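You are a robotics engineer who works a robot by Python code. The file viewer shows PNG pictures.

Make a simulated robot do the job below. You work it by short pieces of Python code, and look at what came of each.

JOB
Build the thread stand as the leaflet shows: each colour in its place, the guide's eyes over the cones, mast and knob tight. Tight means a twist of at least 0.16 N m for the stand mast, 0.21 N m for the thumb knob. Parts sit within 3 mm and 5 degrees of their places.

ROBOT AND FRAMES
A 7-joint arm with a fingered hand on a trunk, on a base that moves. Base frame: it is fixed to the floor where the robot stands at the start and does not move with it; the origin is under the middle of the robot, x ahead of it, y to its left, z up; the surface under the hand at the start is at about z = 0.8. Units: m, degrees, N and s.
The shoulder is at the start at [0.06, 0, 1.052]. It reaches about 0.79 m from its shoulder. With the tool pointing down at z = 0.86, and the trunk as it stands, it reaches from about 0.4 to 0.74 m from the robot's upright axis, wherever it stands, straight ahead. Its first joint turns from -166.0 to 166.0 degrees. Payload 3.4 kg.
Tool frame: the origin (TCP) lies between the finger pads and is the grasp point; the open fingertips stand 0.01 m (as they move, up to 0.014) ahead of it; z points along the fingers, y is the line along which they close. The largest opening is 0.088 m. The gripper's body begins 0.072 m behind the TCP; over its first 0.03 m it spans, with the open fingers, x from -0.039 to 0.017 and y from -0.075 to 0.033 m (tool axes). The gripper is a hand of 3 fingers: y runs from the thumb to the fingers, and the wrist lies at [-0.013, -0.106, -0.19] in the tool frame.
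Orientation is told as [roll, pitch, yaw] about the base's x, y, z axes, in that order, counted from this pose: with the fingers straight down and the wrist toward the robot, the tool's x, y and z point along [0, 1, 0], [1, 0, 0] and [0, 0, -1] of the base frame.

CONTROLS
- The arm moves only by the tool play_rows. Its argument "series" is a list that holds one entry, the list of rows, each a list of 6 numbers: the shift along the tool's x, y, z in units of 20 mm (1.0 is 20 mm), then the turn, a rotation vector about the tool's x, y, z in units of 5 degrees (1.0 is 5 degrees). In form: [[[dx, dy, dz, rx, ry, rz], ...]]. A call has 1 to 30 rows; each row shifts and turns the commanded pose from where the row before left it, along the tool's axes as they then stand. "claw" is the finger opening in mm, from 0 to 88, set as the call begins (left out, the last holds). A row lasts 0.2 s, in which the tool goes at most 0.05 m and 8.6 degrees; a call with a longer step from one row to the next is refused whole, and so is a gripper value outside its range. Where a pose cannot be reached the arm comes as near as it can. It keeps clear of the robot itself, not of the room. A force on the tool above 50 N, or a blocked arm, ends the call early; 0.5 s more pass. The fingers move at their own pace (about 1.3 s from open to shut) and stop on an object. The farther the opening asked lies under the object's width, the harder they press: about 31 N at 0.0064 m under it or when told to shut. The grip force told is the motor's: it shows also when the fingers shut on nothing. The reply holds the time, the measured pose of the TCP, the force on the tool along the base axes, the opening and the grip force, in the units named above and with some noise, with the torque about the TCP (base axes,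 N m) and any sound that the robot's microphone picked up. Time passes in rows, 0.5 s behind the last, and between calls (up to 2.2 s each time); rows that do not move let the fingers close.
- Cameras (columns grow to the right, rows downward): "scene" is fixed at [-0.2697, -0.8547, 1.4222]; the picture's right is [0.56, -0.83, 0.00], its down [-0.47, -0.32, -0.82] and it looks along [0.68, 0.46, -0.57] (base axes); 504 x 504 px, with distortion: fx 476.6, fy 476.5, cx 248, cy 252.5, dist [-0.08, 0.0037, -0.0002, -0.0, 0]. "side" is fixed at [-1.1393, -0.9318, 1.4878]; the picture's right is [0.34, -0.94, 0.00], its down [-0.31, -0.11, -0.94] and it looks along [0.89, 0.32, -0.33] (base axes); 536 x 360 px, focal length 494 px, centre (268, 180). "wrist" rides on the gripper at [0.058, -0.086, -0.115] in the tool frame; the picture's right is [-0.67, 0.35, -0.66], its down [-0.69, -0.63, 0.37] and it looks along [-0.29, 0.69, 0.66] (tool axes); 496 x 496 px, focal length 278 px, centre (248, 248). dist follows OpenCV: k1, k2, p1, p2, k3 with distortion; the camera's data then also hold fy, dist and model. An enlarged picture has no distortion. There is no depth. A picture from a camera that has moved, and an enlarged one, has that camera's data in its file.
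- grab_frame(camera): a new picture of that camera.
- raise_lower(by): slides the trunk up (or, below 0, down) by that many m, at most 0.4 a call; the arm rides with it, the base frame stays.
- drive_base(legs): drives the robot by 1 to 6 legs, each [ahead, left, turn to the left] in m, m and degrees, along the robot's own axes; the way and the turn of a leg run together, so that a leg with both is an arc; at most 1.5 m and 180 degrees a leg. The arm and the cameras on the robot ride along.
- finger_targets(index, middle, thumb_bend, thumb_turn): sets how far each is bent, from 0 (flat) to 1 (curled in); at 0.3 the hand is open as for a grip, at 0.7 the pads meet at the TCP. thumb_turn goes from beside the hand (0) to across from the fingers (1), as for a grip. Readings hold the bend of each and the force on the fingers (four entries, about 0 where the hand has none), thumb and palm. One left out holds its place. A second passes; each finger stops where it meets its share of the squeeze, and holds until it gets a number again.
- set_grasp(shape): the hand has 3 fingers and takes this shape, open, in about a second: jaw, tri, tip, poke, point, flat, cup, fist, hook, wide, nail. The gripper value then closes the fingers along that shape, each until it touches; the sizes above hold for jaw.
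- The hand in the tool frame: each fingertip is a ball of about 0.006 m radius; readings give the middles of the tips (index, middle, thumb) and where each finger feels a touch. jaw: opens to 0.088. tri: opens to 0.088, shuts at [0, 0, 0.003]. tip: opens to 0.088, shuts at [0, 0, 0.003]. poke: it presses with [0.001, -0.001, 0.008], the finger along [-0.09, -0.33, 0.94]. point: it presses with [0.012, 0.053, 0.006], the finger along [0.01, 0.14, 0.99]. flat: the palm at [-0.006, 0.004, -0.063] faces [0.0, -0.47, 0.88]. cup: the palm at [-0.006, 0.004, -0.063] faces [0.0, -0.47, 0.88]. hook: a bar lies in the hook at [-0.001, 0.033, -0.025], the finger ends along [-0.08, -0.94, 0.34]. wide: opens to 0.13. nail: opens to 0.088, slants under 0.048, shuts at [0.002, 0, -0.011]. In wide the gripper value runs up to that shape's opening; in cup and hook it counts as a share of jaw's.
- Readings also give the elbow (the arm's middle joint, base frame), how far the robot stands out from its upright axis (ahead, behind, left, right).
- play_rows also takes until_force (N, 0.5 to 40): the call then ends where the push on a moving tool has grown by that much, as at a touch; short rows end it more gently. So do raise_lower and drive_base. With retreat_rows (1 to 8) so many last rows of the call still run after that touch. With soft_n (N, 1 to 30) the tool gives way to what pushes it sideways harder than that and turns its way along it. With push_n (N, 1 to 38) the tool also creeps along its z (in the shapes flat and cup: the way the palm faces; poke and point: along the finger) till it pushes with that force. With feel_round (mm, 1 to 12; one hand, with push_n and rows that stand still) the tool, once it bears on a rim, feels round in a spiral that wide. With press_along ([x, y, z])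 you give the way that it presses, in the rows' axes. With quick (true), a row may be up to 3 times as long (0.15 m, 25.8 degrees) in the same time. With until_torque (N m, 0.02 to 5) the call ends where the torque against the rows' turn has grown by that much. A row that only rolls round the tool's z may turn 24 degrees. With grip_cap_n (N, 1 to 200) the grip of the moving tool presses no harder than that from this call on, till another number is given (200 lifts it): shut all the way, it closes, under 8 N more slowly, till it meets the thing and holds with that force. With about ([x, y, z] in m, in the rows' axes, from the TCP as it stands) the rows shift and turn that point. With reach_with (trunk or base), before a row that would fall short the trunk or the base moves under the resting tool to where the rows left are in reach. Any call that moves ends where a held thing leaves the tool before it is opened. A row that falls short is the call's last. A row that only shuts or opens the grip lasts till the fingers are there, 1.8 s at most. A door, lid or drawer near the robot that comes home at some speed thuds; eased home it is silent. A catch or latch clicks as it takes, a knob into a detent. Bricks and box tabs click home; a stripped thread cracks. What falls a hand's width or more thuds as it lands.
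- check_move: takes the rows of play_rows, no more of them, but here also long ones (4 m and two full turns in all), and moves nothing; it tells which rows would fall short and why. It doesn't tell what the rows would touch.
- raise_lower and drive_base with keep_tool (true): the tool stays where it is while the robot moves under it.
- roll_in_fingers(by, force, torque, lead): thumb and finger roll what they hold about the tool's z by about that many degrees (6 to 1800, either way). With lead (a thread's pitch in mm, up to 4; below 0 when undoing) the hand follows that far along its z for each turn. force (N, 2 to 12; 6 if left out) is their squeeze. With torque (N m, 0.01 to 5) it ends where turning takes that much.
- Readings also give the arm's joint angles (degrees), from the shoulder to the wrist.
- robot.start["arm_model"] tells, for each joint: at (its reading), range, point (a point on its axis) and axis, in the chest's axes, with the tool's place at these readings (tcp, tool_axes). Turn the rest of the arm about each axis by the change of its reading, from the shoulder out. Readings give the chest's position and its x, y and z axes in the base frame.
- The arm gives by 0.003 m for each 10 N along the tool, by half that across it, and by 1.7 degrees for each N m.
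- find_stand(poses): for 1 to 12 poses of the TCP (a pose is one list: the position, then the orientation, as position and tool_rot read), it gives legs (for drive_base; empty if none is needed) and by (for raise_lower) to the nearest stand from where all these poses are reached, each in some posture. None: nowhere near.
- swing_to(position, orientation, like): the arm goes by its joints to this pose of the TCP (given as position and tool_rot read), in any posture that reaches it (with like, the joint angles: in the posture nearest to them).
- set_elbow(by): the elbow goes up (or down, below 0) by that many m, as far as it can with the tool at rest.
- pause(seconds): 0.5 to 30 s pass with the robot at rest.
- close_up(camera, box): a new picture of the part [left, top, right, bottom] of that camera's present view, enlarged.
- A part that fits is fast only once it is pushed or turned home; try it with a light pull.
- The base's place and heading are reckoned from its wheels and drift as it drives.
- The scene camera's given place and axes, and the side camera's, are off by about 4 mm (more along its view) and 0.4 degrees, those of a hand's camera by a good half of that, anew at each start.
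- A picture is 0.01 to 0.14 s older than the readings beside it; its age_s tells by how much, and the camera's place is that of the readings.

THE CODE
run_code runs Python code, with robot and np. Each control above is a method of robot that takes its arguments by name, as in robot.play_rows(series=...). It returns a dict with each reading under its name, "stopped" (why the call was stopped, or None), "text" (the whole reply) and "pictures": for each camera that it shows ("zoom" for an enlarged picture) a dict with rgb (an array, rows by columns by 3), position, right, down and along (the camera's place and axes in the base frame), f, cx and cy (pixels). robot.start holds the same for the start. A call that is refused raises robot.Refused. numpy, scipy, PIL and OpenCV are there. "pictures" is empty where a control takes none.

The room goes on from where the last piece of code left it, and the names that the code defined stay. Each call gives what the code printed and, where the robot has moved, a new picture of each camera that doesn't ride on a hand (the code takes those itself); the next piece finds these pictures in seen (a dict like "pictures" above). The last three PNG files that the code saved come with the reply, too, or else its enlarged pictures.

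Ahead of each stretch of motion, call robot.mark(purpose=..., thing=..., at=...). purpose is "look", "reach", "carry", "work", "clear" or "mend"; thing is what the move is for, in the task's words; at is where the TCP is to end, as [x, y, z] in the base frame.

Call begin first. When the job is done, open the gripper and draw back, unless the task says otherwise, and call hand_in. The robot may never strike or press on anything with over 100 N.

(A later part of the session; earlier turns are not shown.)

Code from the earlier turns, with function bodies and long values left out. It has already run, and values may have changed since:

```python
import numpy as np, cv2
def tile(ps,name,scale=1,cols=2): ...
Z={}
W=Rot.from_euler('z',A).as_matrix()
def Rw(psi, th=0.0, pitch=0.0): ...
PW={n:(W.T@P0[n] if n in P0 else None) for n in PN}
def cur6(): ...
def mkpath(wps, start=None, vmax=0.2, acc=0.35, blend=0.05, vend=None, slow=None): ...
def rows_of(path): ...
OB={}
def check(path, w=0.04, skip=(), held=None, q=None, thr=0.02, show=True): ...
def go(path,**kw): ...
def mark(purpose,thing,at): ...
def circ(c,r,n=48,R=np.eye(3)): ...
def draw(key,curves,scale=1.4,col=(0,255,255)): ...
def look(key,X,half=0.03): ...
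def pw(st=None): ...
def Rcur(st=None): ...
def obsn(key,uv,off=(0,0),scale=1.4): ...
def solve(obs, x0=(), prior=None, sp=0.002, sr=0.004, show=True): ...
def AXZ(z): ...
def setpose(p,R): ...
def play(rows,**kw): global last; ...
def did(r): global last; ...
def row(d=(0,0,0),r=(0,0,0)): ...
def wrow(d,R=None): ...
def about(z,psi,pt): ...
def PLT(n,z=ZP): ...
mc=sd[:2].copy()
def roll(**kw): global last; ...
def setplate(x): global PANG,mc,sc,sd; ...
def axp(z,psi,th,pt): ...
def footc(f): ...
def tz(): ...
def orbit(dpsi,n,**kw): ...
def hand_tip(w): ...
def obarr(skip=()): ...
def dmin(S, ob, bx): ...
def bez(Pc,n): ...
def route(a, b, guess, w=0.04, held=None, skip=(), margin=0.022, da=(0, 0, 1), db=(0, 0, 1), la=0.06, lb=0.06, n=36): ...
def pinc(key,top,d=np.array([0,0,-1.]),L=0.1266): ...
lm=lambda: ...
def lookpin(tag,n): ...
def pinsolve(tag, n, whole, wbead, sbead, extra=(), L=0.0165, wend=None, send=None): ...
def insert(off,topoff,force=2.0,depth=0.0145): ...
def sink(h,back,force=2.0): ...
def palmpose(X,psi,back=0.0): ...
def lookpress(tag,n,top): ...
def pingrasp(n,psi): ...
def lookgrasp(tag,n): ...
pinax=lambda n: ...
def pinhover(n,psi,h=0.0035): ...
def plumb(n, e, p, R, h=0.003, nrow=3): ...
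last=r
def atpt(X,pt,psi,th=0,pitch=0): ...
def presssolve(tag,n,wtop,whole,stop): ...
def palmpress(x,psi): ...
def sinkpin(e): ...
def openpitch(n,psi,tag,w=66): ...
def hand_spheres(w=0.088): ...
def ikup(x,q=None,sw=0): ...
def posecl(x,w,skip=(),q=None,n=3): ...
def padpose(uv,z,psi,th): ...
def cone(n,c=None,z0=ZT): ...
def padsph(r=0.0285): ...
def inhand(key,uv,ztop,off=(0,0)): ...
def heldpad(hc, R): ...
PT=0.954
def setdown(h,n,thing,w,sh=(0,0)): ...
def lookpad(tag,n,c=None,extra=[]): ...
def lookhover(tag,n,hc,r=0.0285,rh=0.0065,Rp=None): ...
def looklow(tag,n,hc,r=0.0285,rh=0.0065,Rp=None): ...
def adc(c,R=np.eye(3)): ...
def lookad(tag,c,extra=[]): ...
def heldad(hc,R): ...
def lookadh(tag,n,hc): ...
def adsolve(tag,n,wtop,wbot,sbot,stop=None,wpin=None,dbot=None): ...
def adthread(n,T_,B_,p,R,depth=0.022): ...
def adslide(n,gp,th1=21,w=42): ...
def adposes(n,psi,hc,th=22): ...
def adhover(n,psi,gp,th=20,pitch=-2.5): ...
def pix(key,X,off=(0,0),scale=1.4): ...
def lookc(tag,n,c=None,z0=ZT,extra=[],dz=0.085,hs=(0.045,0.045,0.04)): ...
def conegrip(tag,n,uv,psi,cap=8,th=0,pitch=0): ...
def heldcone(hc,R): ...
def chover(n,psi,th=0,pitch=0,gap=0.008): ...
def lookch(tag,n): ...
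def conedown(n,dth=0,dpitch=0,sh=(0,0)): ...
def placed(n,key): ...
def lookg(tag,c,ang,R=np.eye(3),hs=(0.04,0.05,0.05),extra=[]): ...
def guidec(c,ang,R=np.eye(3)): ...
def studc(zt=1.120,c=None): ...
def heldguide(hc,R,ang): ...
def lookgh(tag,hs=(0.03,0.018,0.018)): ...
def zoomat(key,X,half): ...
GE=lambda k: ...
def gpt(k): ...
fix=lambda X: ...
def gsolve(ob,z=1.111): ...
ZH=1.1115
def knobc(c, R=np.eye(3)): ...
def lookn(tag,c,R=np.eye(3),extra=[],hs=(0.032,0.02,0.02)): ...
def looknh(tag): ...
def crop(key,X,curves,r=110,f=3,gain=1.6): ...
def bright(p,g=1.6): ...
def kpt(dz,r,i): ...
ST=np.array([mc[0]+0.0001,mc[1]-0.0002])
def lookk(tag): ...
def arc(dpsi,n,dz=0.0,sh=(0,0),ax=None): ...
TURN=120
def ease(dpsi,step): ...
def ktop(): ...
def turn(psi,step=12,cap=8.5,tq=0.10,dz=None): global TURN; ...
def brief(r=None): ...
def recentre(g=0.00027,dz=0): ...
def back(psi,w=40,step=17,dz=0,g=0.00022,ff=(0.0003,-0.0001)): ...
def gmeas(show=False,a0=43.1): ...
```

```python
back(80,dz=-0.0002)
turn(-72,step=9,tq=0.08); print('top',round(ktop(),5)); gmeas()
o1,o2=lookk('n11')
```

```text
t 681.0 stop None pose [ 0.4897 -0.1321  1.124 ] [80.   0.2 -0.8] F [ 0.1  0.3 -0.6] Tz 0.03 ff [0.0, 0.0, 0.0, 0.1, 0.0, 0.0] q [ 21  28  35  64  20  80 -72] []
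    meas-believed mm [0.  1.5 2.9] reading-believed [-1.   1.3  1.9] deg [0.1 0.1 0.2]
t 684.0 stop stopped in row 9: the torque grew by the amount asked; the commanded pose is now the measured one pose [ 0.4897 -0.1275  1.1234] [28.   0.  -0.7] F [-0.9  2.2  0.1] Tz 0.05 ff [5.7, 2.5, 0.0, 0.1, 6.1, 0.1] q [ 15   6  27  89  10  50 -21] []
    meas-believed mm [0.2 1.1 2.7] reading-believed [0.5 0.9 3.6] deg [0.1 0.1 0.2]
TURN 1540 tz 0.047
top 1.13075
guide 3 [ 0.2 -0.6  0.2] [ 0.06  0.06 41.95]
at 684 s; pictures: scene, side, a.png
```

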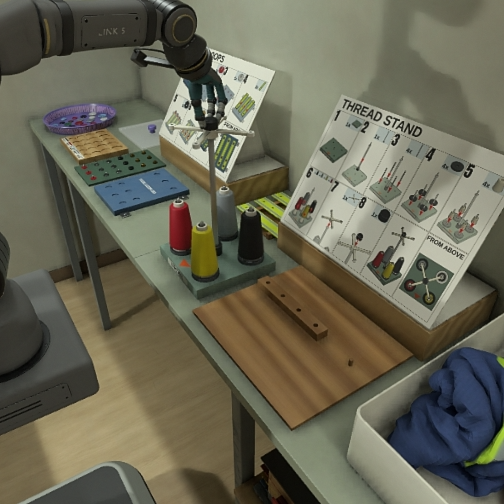

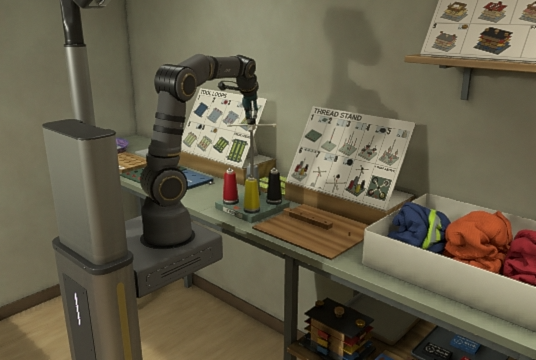

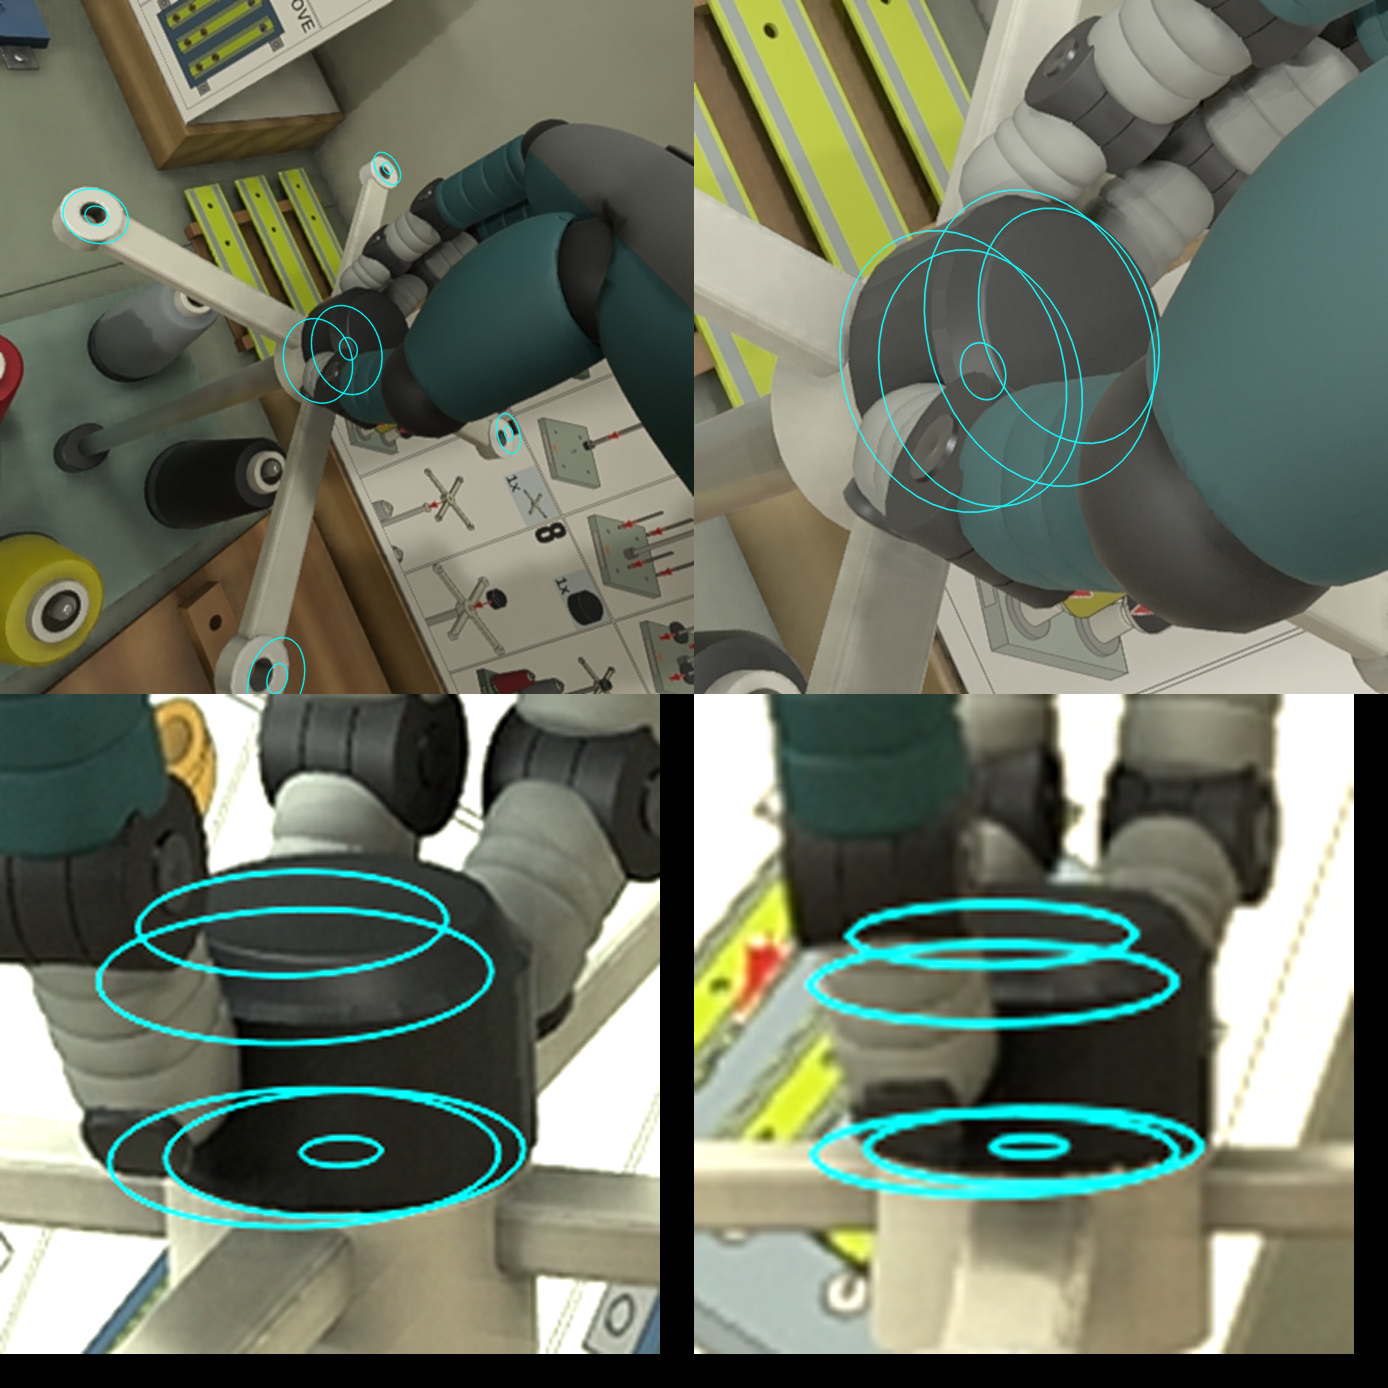

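```python
a=cur6(); hcx=Rw(-72,0.2,-0.8).T@(np.r_[ST,1.1242]-np.array([0.4973,-0.1314,1.1242])); print(hcx)
pn=np.r_[ST,1.1248]-Rw(*a[3:])@hcx+[0.0002,-0.0005,0]; print(pn-pw()); setpose(pn,Rcur())
r=robot.grab_frame(camera='side'); print(r['text'][:400]); print(r.keys())
gmeas(True,42.5); gmeas(False,42.5)
```

```text
[-0.004  -0.0001 -0.    ]
[ 0.0021 -0.0019  0.0014]
taken
dict_keys(['stopped', 'text', 'taken', 'pictures'])
guide 3 [ 0.4 -0.5  0.1] [ 0.04  0.05 41.88]
guide 3 [ 0.4 -0.5  0.1] [ 0.04  0.05 41.88]
at 684 s; pictures: b.png
```

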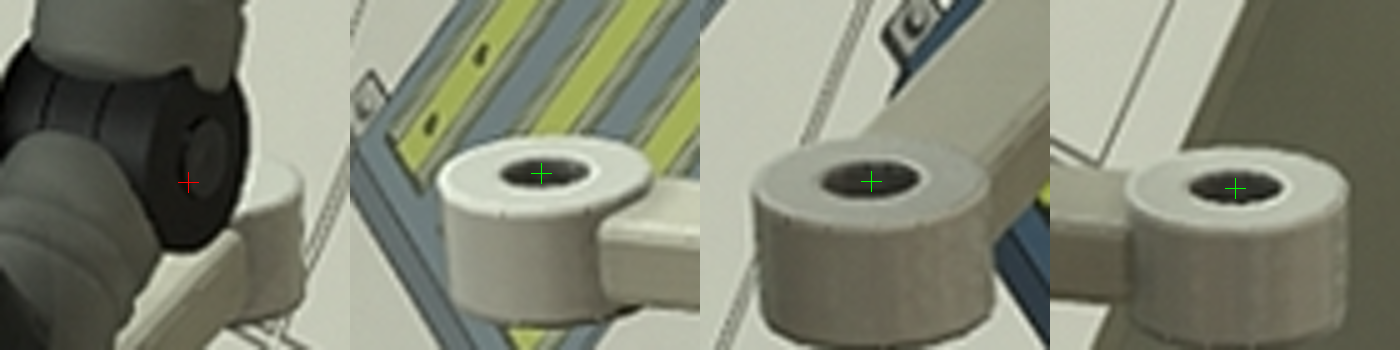

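```python
def nudge(d,n,cap=None,tq=0.3,sh=(0,0),dz=0):
    global TURN
    p0=cur6()[3]; c0=cur6(); A=np.r_[ST,c0[2]]; pt=hcx
    base=Rw(*c0[3:])@pt+c0[:3]
    path=np.array([[*(base+np.r_[np.array(sh),dz]*min(1,2*t)-Rw(c0[3]+d*t,*c0[4:])@pt),c0[3]+d*t,*c0[4:]] for t in np.linspace(0,1,n+1)])
    kw={} if cap is None else dict(claw=0,grip_cap_n=cap)
    play(([row()] if cap else [])+rows_of(path)+[row(),row()],until_torque=tq,**kw); TURN+=p0-cur6()[3]; print('TURN',round(TURN),'tz',round(tz(),3),'gf',last['gripper_force'],'w',last['gripper_width']); print(last['touch'])
nudge(-7,4,cap=16,tq=0.22,sh=(-0.0002,0.0005)); gmeas(False,42); print('top',round(ktop(),5)); o1,o2=lookk('n12')
```

```text
t 685.5 stop None pose [ 0.4921 -0.1287  1.1248] [21.   0.  -0.7] F [-1.1  1.5 -0.4] Tz 0.14 ff [9.2, 6.4, 0.1, 0.0, 13.7, 0.0] q [ 13   5  27  90   4  48 -11] ['mean force: [0.31, 1.69, -0.27]']
    meas-believed mm [-2.8  3.   2.2] reading-believed [-0.4  2.   1.4] deg [0.5 0.  0.4]
TURN 1547 tz 0.142 gf 16.0 w 0.0201
[[0.0035, 0.0103, 0.0026], [-0.0093, 0.0137, 0.0031], [-0.0017, -0.0127, 0.0021]]
guide 3 [ 0.2 -0.6  0.1] [ 0.03  0.06 41.82]
top 1.13077
at 686 s; pictures: scene, side, a.png
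```

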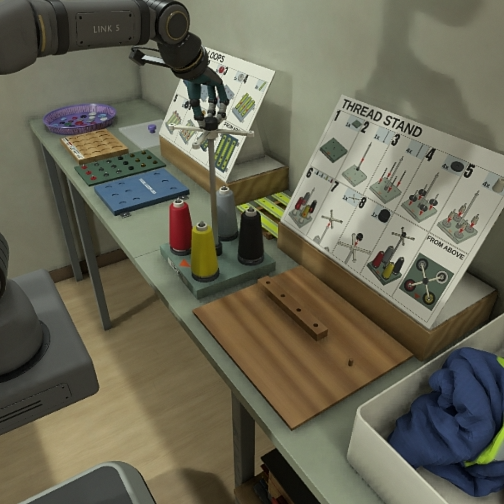

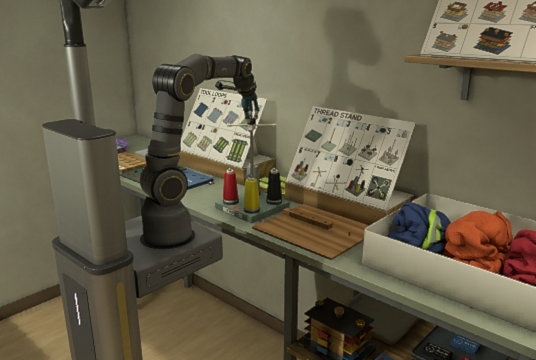

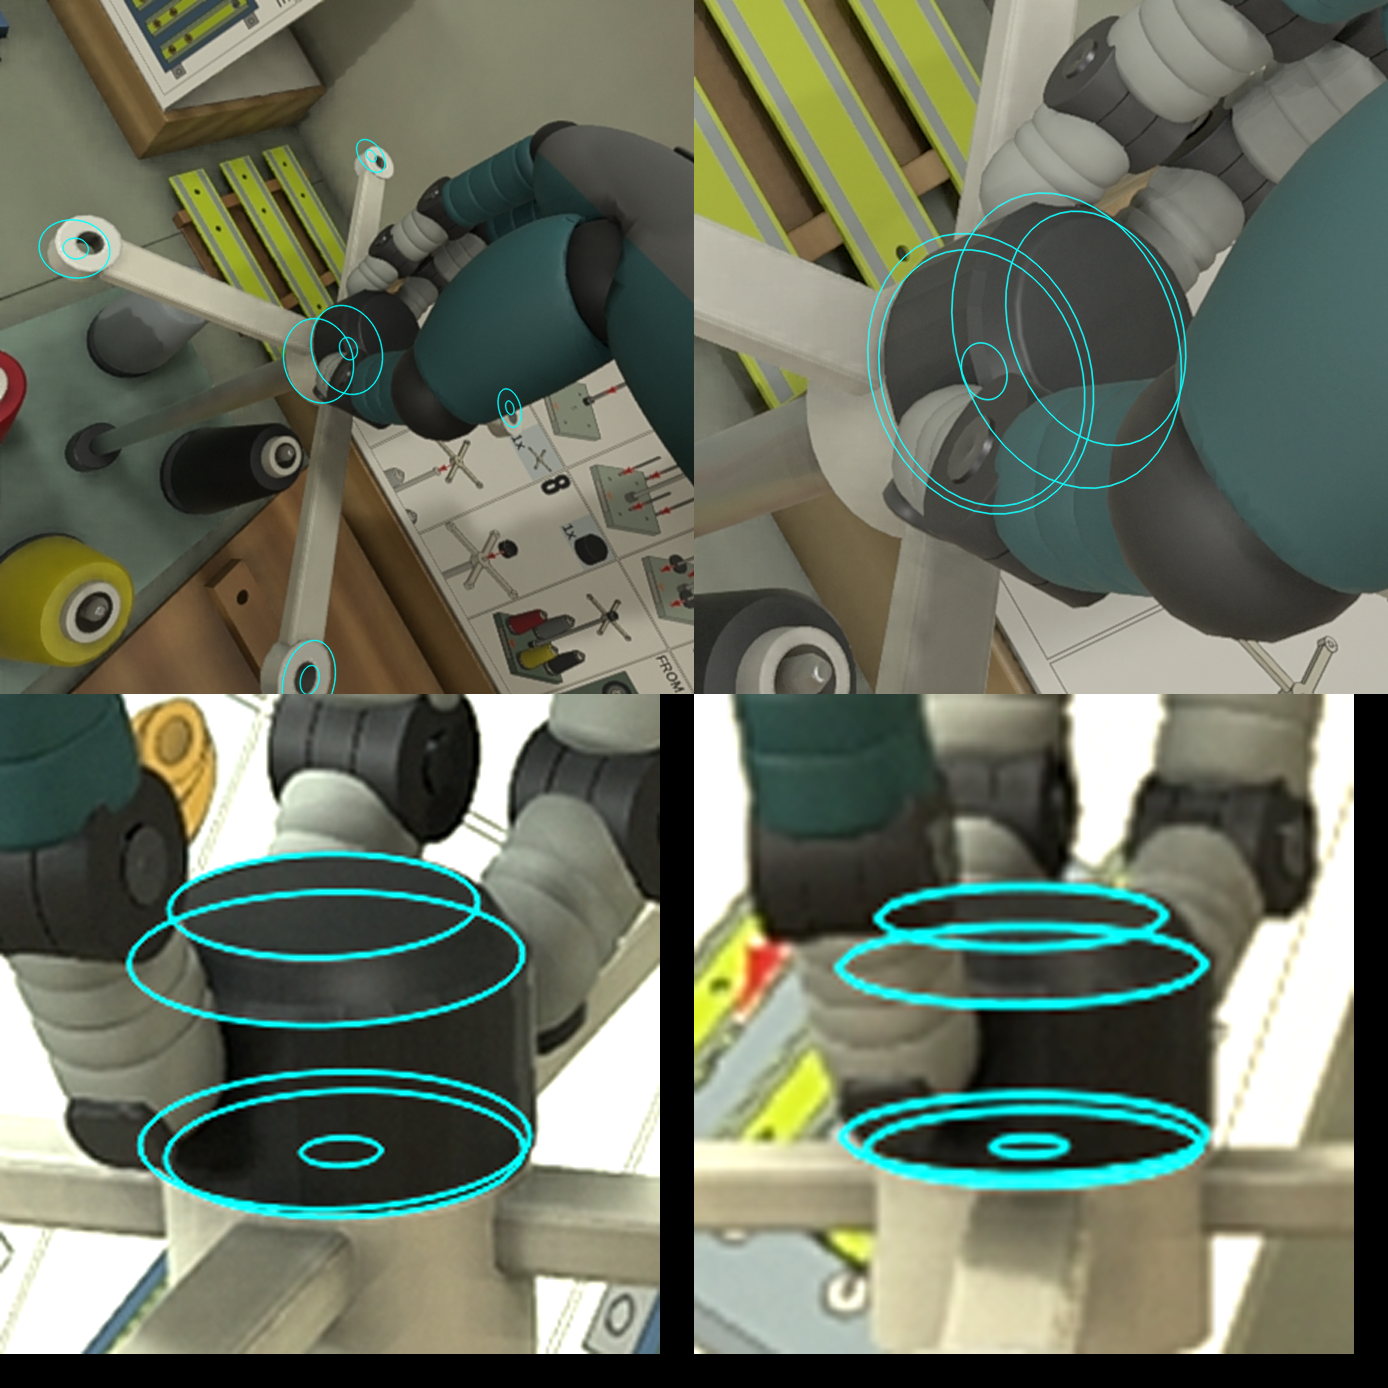

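```python
nudge(-8,4,tq=0.16,sh=(0,0.0003)); gmeas(False,42); print(last['text'])
```

```text
t 687.0 stop None pose [ 0.4927 -0.1283  1.1248] [13.   0.  -0.7] F [0.5 2.2 0.4] Tz 0.2 ff [11.1, 7.1, 0.0, 0.0, 13.8, 0.0] q [10  4 26 91 -4 48  4] ['mean force: [1.03, 1.11, -0.09]']
    meas-believed mm [-1.5  2.9  2.2] reading-believed [-0.6  2.   1.8] deg [ 0.3 -0.1  0.4]
TURN 1555 tz 0.197 gf 16.3 w 0.019
[[0.0035, 0.0107, 0.0029], [-0.0097, 0.0142, 0.0032], [-0.0019, -0.0127, 0.0021]]
guide 3 [ 0.2 -0.5  0.1] [ 0.04  0.04 41.55]
clock: 687.0
position: [0.4047, -0.3071, 1.1266]
tool_rot: [0.0, -0.4, -9.4]
ft_force: [1.3, 1.8, 0.4]
mean force: [1.03, 1.11, -0.09]
ft_torque: [-0.01, 0.0, 0.2]
gripper_width: 0.019
gripper_force: 16.3
shape: jaw
bend: [0.63, 0.6, 0.61, 1.0]
finger forces: [11.1, 7.1, 0.0, 0.0, 13.8, 0.0]
fingertips: [[0.0051, 0.0138, 0.0035], [-0.0084, 0.0172, 0.0033], [-0.0012, -0.0174, 0.0024]]
touch: [[0.0035, 0.0107, 0.0029], [-0.0097, 0.0142, 0.0032], [-0.0019, -0.0127, 0.0021]]
joint angles: [10.4, 4.4, 26.4, 90.7, -4.1, 48.0, 3.5]
elbow: [-0.0118, -0.263, 1.3075]
joints allow a turn about the tool's z of: [100.0, -100.0]
trunk travel left (down, up): [-0.523, 0.067]
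robot x, y, heading: [-0.1216, -0.2237, -22.8]
stands out: [0.565, 0.273, 0.263, 0.265]
chest position: [-0.1192, -0.2233, 1.0476]
chest axes: [[0.921, -0.3896, 0.0002], [0.3896, 0.921, -0.001], [0.0002, 0.001, 1.0]]
at 687 s; pictures: scene, side, 1949_zoom.png, 1951_zoom.png, 1953_zoom.png
```

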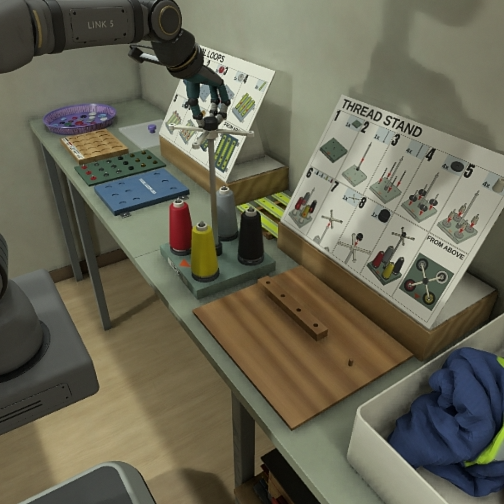

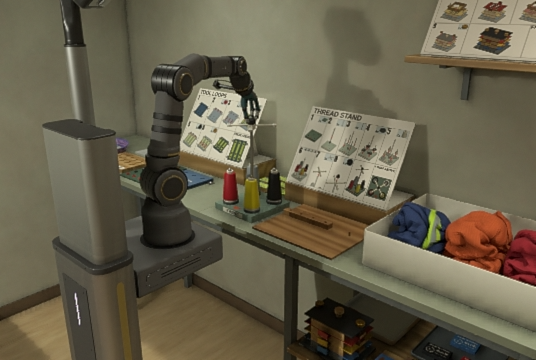

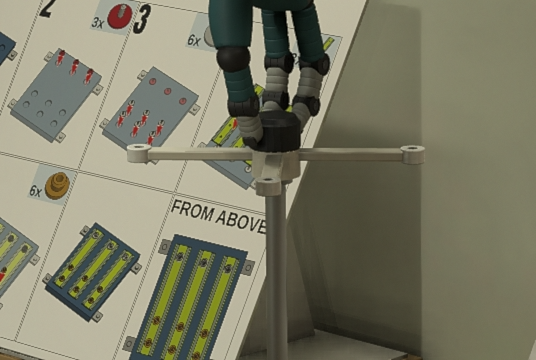

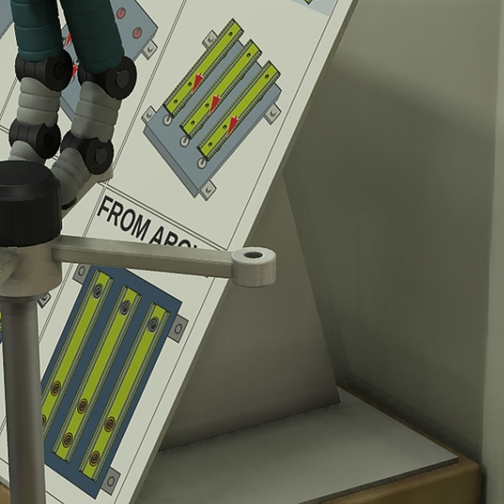

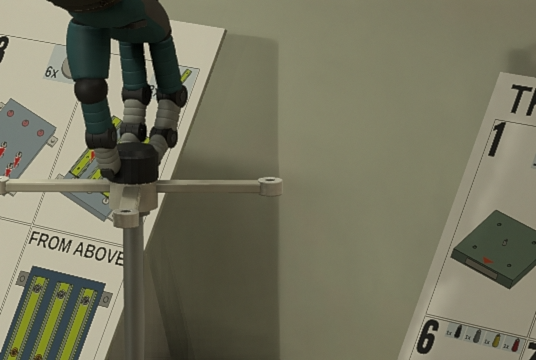

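```python
nudge(-8,4,tq=0.12,sh=(0.0001,0.0003)); gmeas(False,42); o1,o2=lookk('n13')
```

```text
t 688.3 stop None pose [ 0.4933 -0.1279  1.1248] [ 5.   0.  -0.7] F [0.1 2.2 0.3] Tz 0.23 ff [12.5, 6.8, 0.0, 0.0, 13.7, 0.0] q [  8   5  26  90 -12  49  17] ['mean force: [1.03, 2.02, 0.89]']
    meas-believed mm [-1.6  1.5  2.1] reading-believed [-1.5  2.3  1.8] deg [ 0.5 -0.2  0.4]
TURN 1563 tz 0.23 gf 16.1 w 0.0186
[[0.0028, 0.0115, 0.0027], [-0.0087, 0.0142, 0.0023], [-0.0017, -0.0134, 0.0025]]
guide 3 [ 0.2 -0.5  0. ] [ 0.04  0.04 41.36]
at 688 s; pictures: scene, side, a.png
```

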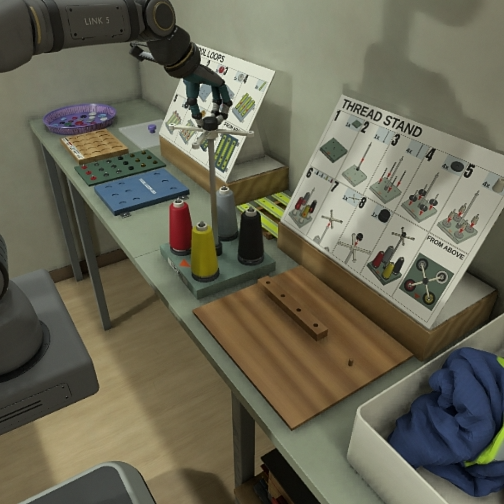

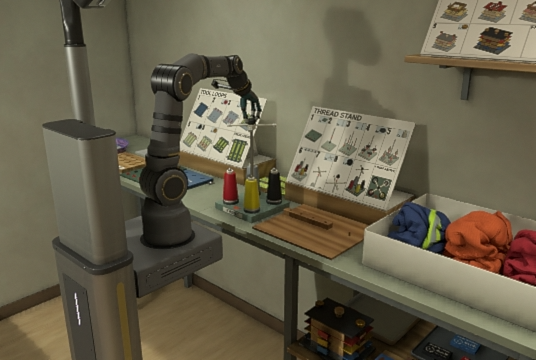

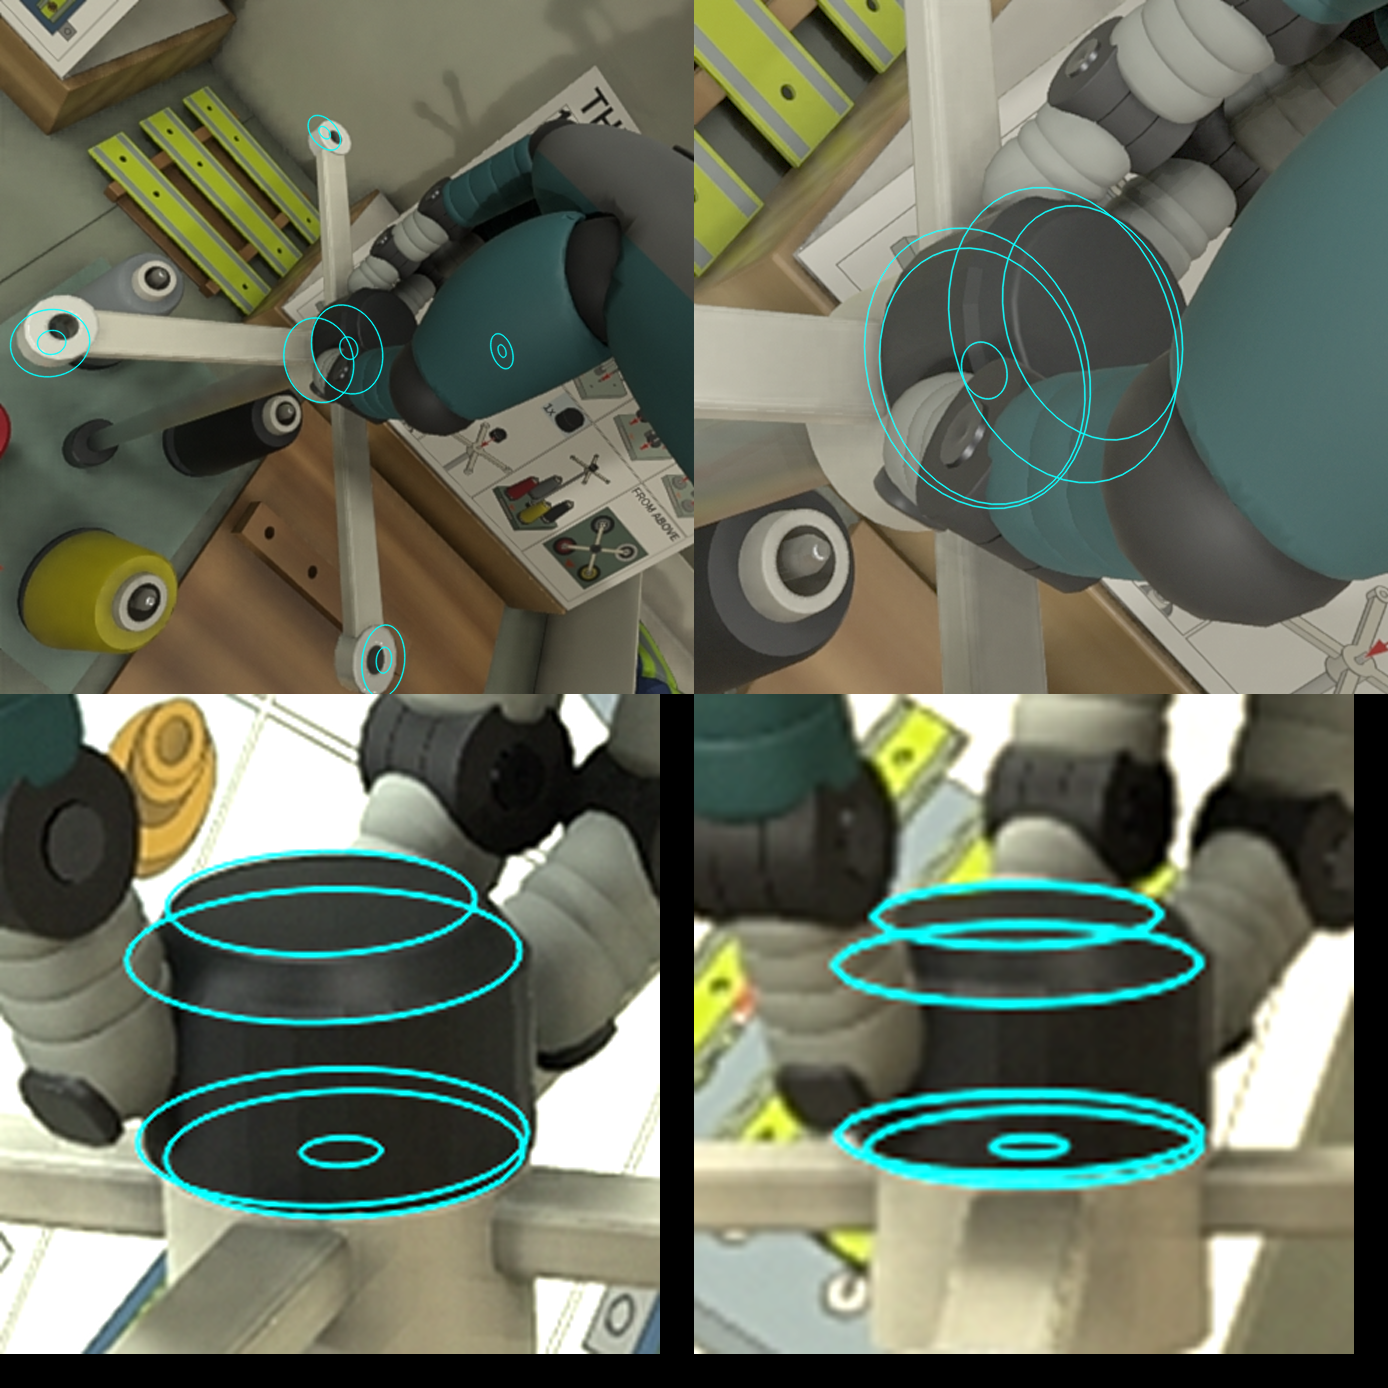

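```python
v=[]
for i in range(4):
    r=robot.pause(seconds=0.5); v.append(r['ft_torque'][2])
print(v,np.mean(v),r['mean force'] if 'mean force' in r else '',r['finger forces'])
gmeas(False,42)
def pinsheet(name='a.png'):
    ps=[]
    for n in ('FL','FR','BL','BR'):
        X=np.r_[PW[n][:2],PT]; look('s_p'+n,X,0.01)
        im=draw('s_p'+n,[circ(X,0.0018),circ(X-[0,0,0.0085],0.0095),circ(X-[0,0,0.0085],0.007)])['rgb']; u=pix('s_p'+n,X).astype(int)
        ps.append({'rgb':cv2.resize(im[u[1]-60:u[1]+110,u[0]-85:u[0]+85],None,fx=3,fy=3,interpolation=cv2.INTER_CUBIC)})
    tile(ps,name)
pinsheet()
```

```text
[0.24, 0.21, 0.25, 0.27] 0.2425 [1.46, 2.05, 0.65] [12.2, 6.9, 0.0, 0.1, 13.9, 0.0]
guide 3 [ 0.2 -0.5  0. ] [ 0.04  0.04 41.35]
at 690 s; pictures: scene, side, a.png
```

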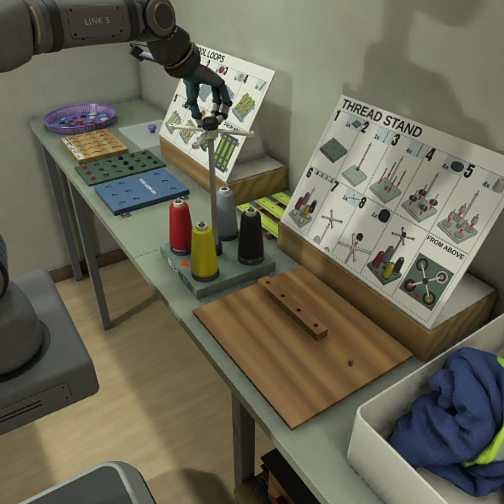

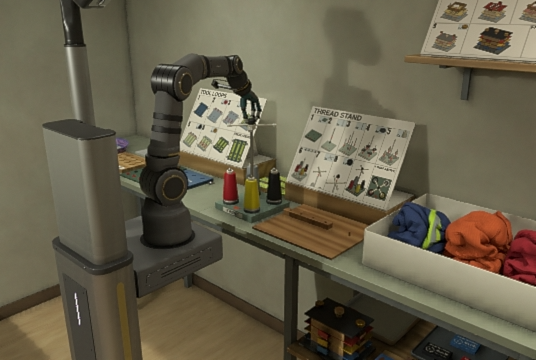

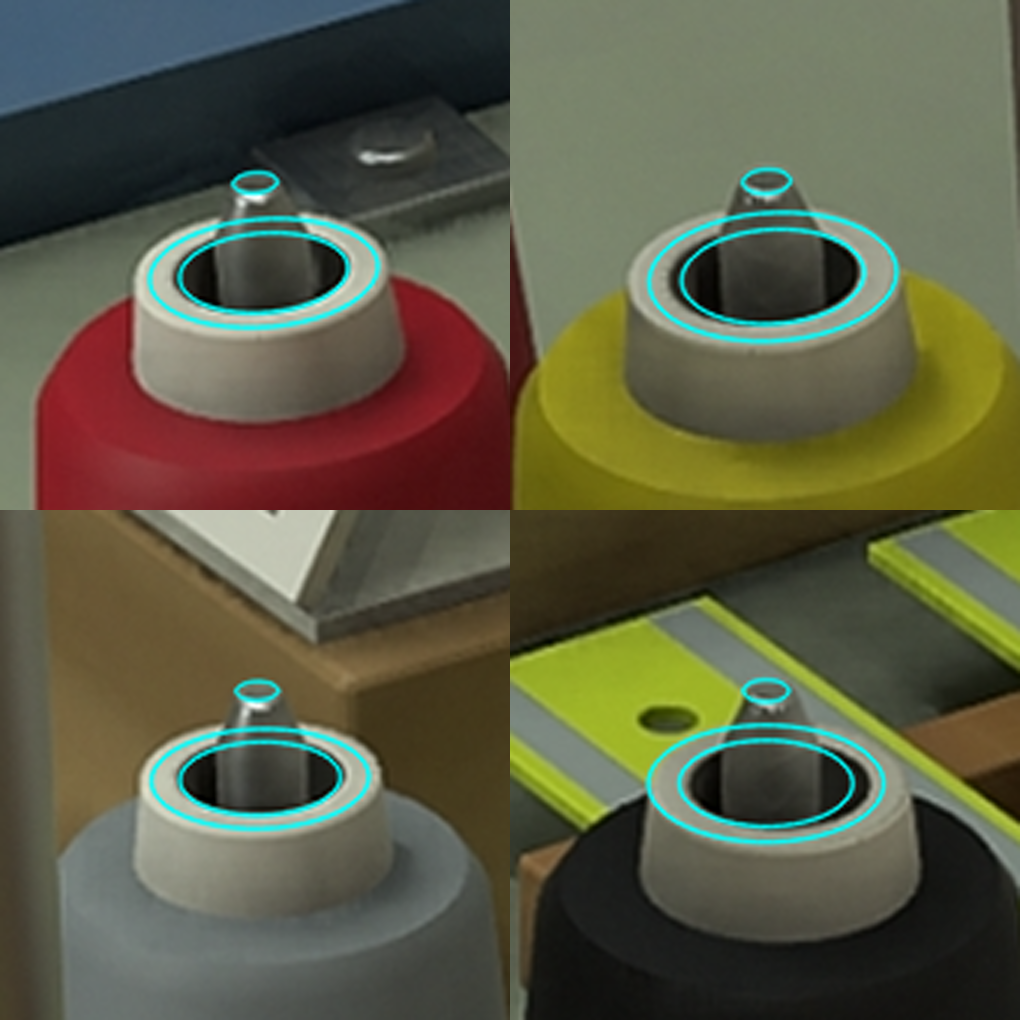

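```python
nudge(-6,3,tq=0.1,sh=(0.0,0.0003)); v=[last['ft_torque'][2]]
for i in range(2):
    r=robot.pause(seconds=0.5); v.append(r['ft_torque'][2])
print(v,np.mean(v),r['finger forces']); gmeas(False,42); print(ktop())
```

```text
t 691.6 stop None pose [ 0.4937 -0.1276  1.1248] [-1.   0.  -0.7] F [-1.   1.5  0.2] Tz 0.26 ff [11.9, 7.0, 0.0, 0.0, 14.4, 0.0] q [  6   5  26  90 -18  51  27] ['mean force: [0.19, 2.25, -0.4]']
    meas-believed mm [-1.2  2.3  2.2] reading-believed [-0.7  2.8  2.3] deg [ 0.7 -0.3  0.4]
TURN 1569 tz 0.265 gf 16.2 w 0.0185
[[0.0025, 0.011, 0.0034], [-0.009, 0.0145, 0.0022], [-0.0007, -0.0135, 0.0027]]
[0.26, 0.29, 0.27] 0.2733333333333334 [11.2, 6.7, 0.0, 0.0, 13.6, 0.0]
guide 3 [ 0.2 -0.6  0. ] [ 0.03  0.05 41.23]
1.1304365792027782
at 693 s; pictures: scene, side, 2028_zoom.png, 2030_zoom.png, 2032_zoom.png
```

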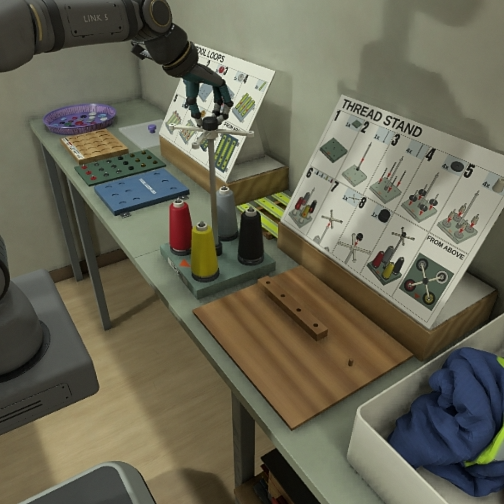

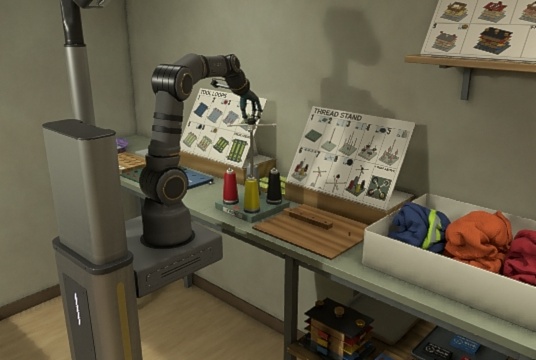

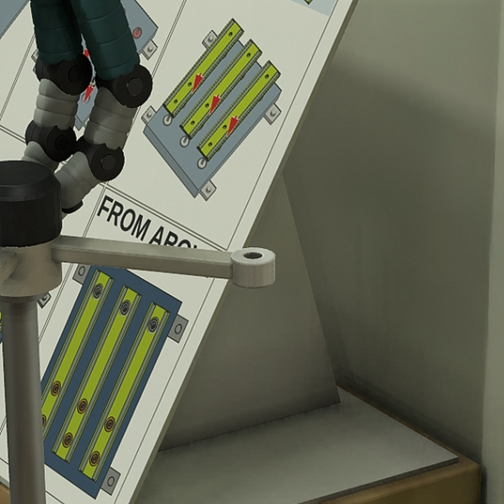

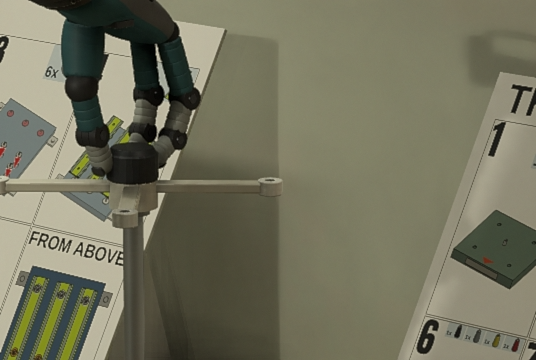

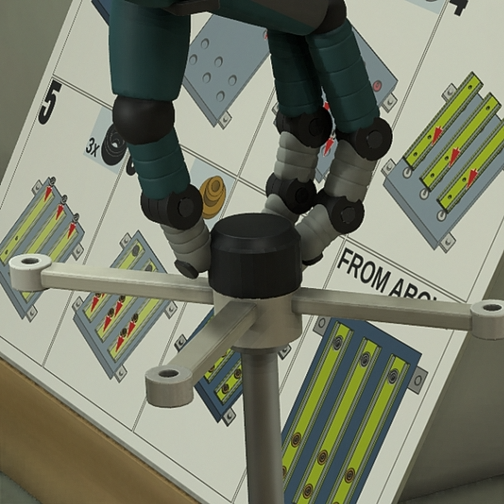

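```python
mark('clear','thumb knob',pw()); play([row()],claw=56)
ang=gmeas(True,42)
look('w2_f',np.r_[mc,ZH-0.03],0.13); tile([draw('w2_f',guidec(np.r_[mc,ZH+0.0003],43.1)+[circ(np.r_[PW[n][:2],PT],0.002) for n in('FL','FR','BL','BR')])],'a.png')
```

```text
t 694.0 stop None pose [ 0.4937 -0.1276  1.1248] [-1.   0.  -0.7] F [0.3 0.2 0.1] Tz -0.03 ff [0.0, 0.0, 0.0, 0.0, 0.0, 0.1] q [  6   5  26  90 -19  51  27] ['mean force: [0.43, 0.86, -0.38]']
    meas-believed mm [-1.7  0.6  2.4] reading-believed [-0.9  1.6  2.7] deg [ 0.4 -0.3  0.4]
guide 3 [ 0.2 -0.5  0.2] [-0.02  0.03 41.78]
at 694 s; pictures: scene, side, b.png, a.png
```

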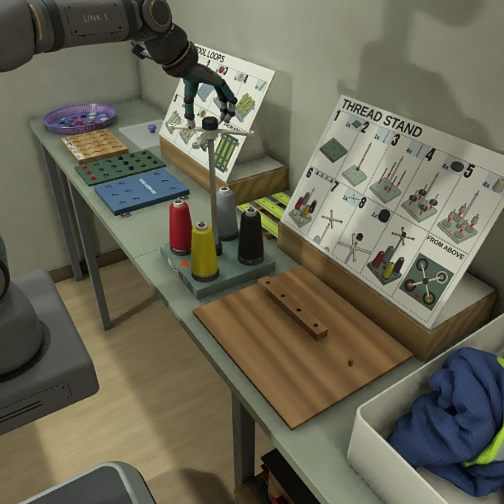

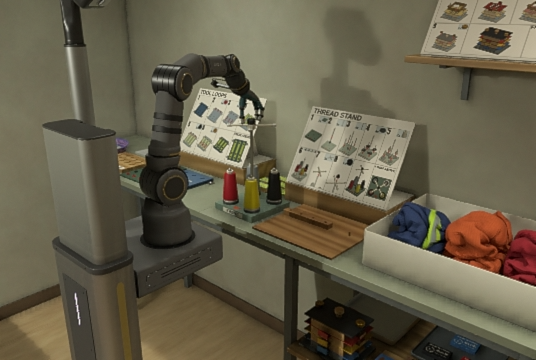

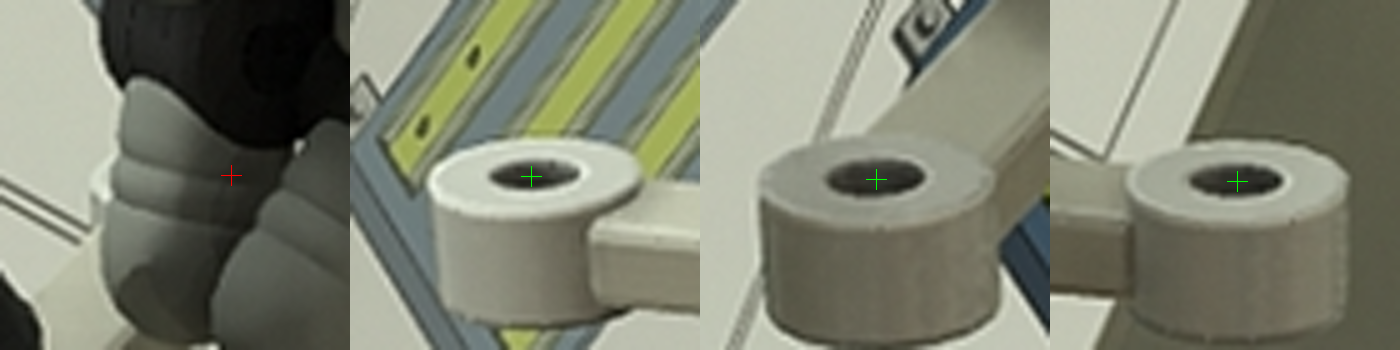

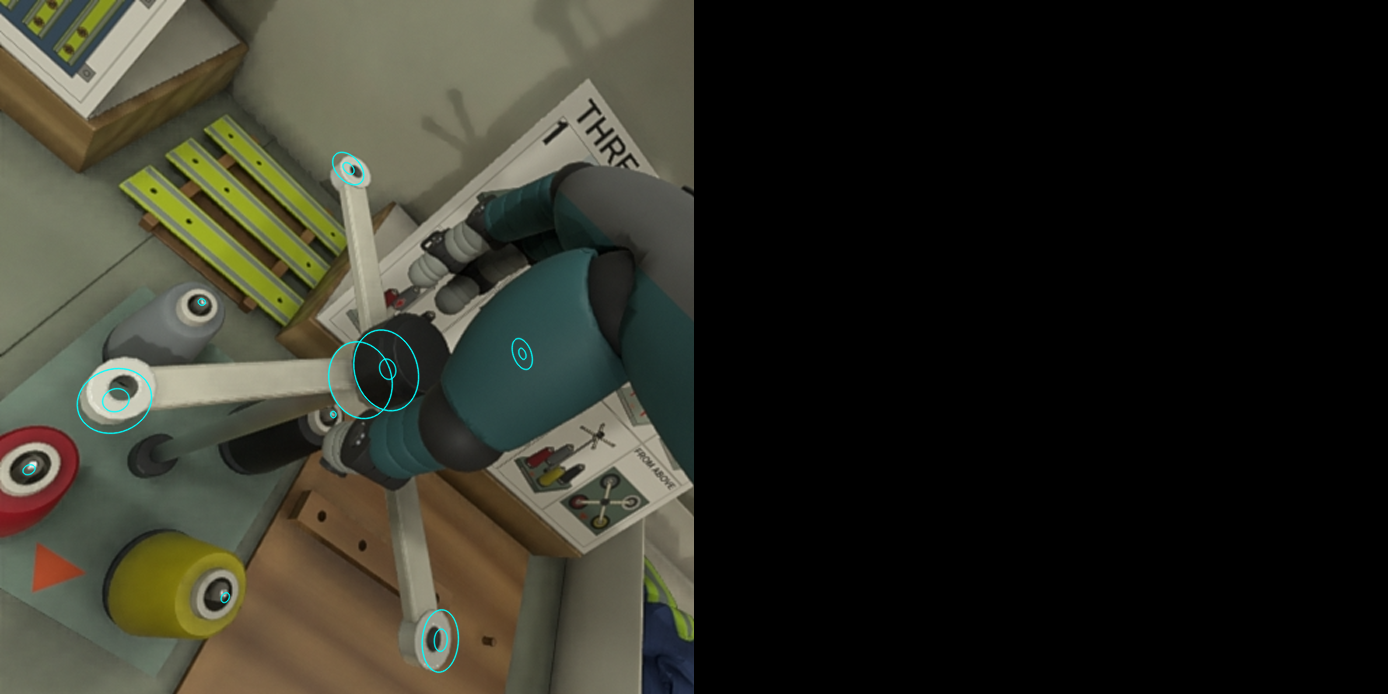

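```python
OB['knob']=(*mc,ZH,ZH+0.019,0.015,0.015)
a=cur6(); E=np.array([0.44,-0.33,1.17,0,0,0])
wp=[[a[0],a[1],1.19,a[3],0,0],E]
pth=mkpath(wp,vmax=0.2,acc=0.35,blend=[0.035]); check(pth,w=0.056,thr=0.012); print(np.round(pth,3))
mark('clear','thread stand',E); go(pth)
for k in 'sd': look(k+'_fin',np.r_[mc,0.965],0.18); look(k+'_fin2',np.r_[mc,0.86],0.1)
tile([draw(k,[]) for k in('s_fin','s_fin2','d_fin','d_fin2')],'a.png'); gmeas(False,42)
```

```text
rows 11 ikerr 0.0 qend [ 22  -7   5  94  13  58 -21] margin 53.0 {'knob': (11, 0), 'g0_0.03': (12, 0)}
[[ 0.494 -0.128  1.125 -0.988  0.042 -0.747]
 [ 0.494 -0.128  1.131 -0.988  0.038 -0.675]
 [ 0.494 -0.128  1.15  -0.988  0.026 -0.459]
 [ 0.493 -0.131  1.173 -0.971  0.011 -0.188]
 [ 0.489 -0.144  1.185 -0.906  0.002 -0.036]
 [ 0.483 -0.168  1.186 -0.79   0.     0.   ]
 [ 0.474 -0.203  1.183 -0.621  0.     0.   ]
 [ 0.464 -0.239  1.179 -0.443  0.     0.   ]
 [ 0.454 -0.276  1.175 -0.265  0.     0.   ]
 [ 0.446 -0.306  1.172 -0.118  0.     0.   ]
 [ 0.442 -0.324  1.171 -0.029  0.     0.   ]
 [ 0.44  -0.33   1.17   0.     0.     0.   ]]
t 697.4 stop None pose [ 0.44 -0.33  1.17] [-0.  0. -0.] F [ 1.1 -0.5 -0.1] Tz -0.02 ff [0.0, 0.1, 0.0, 0.0, 0.0, 0.0] q [ 22  -7   5  94  12  58 -20] []
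    meas-believed mm [-0.2  0.1  1.7] reading-believed [-0.1  0.5  1.8] deg [ 0.1 -0.1  0.3]
guide 3 [ 0.1 -0.5  0.2] [-0.04  0.03 41.74]
at 697 s; pictures: scene, side, a.png
```

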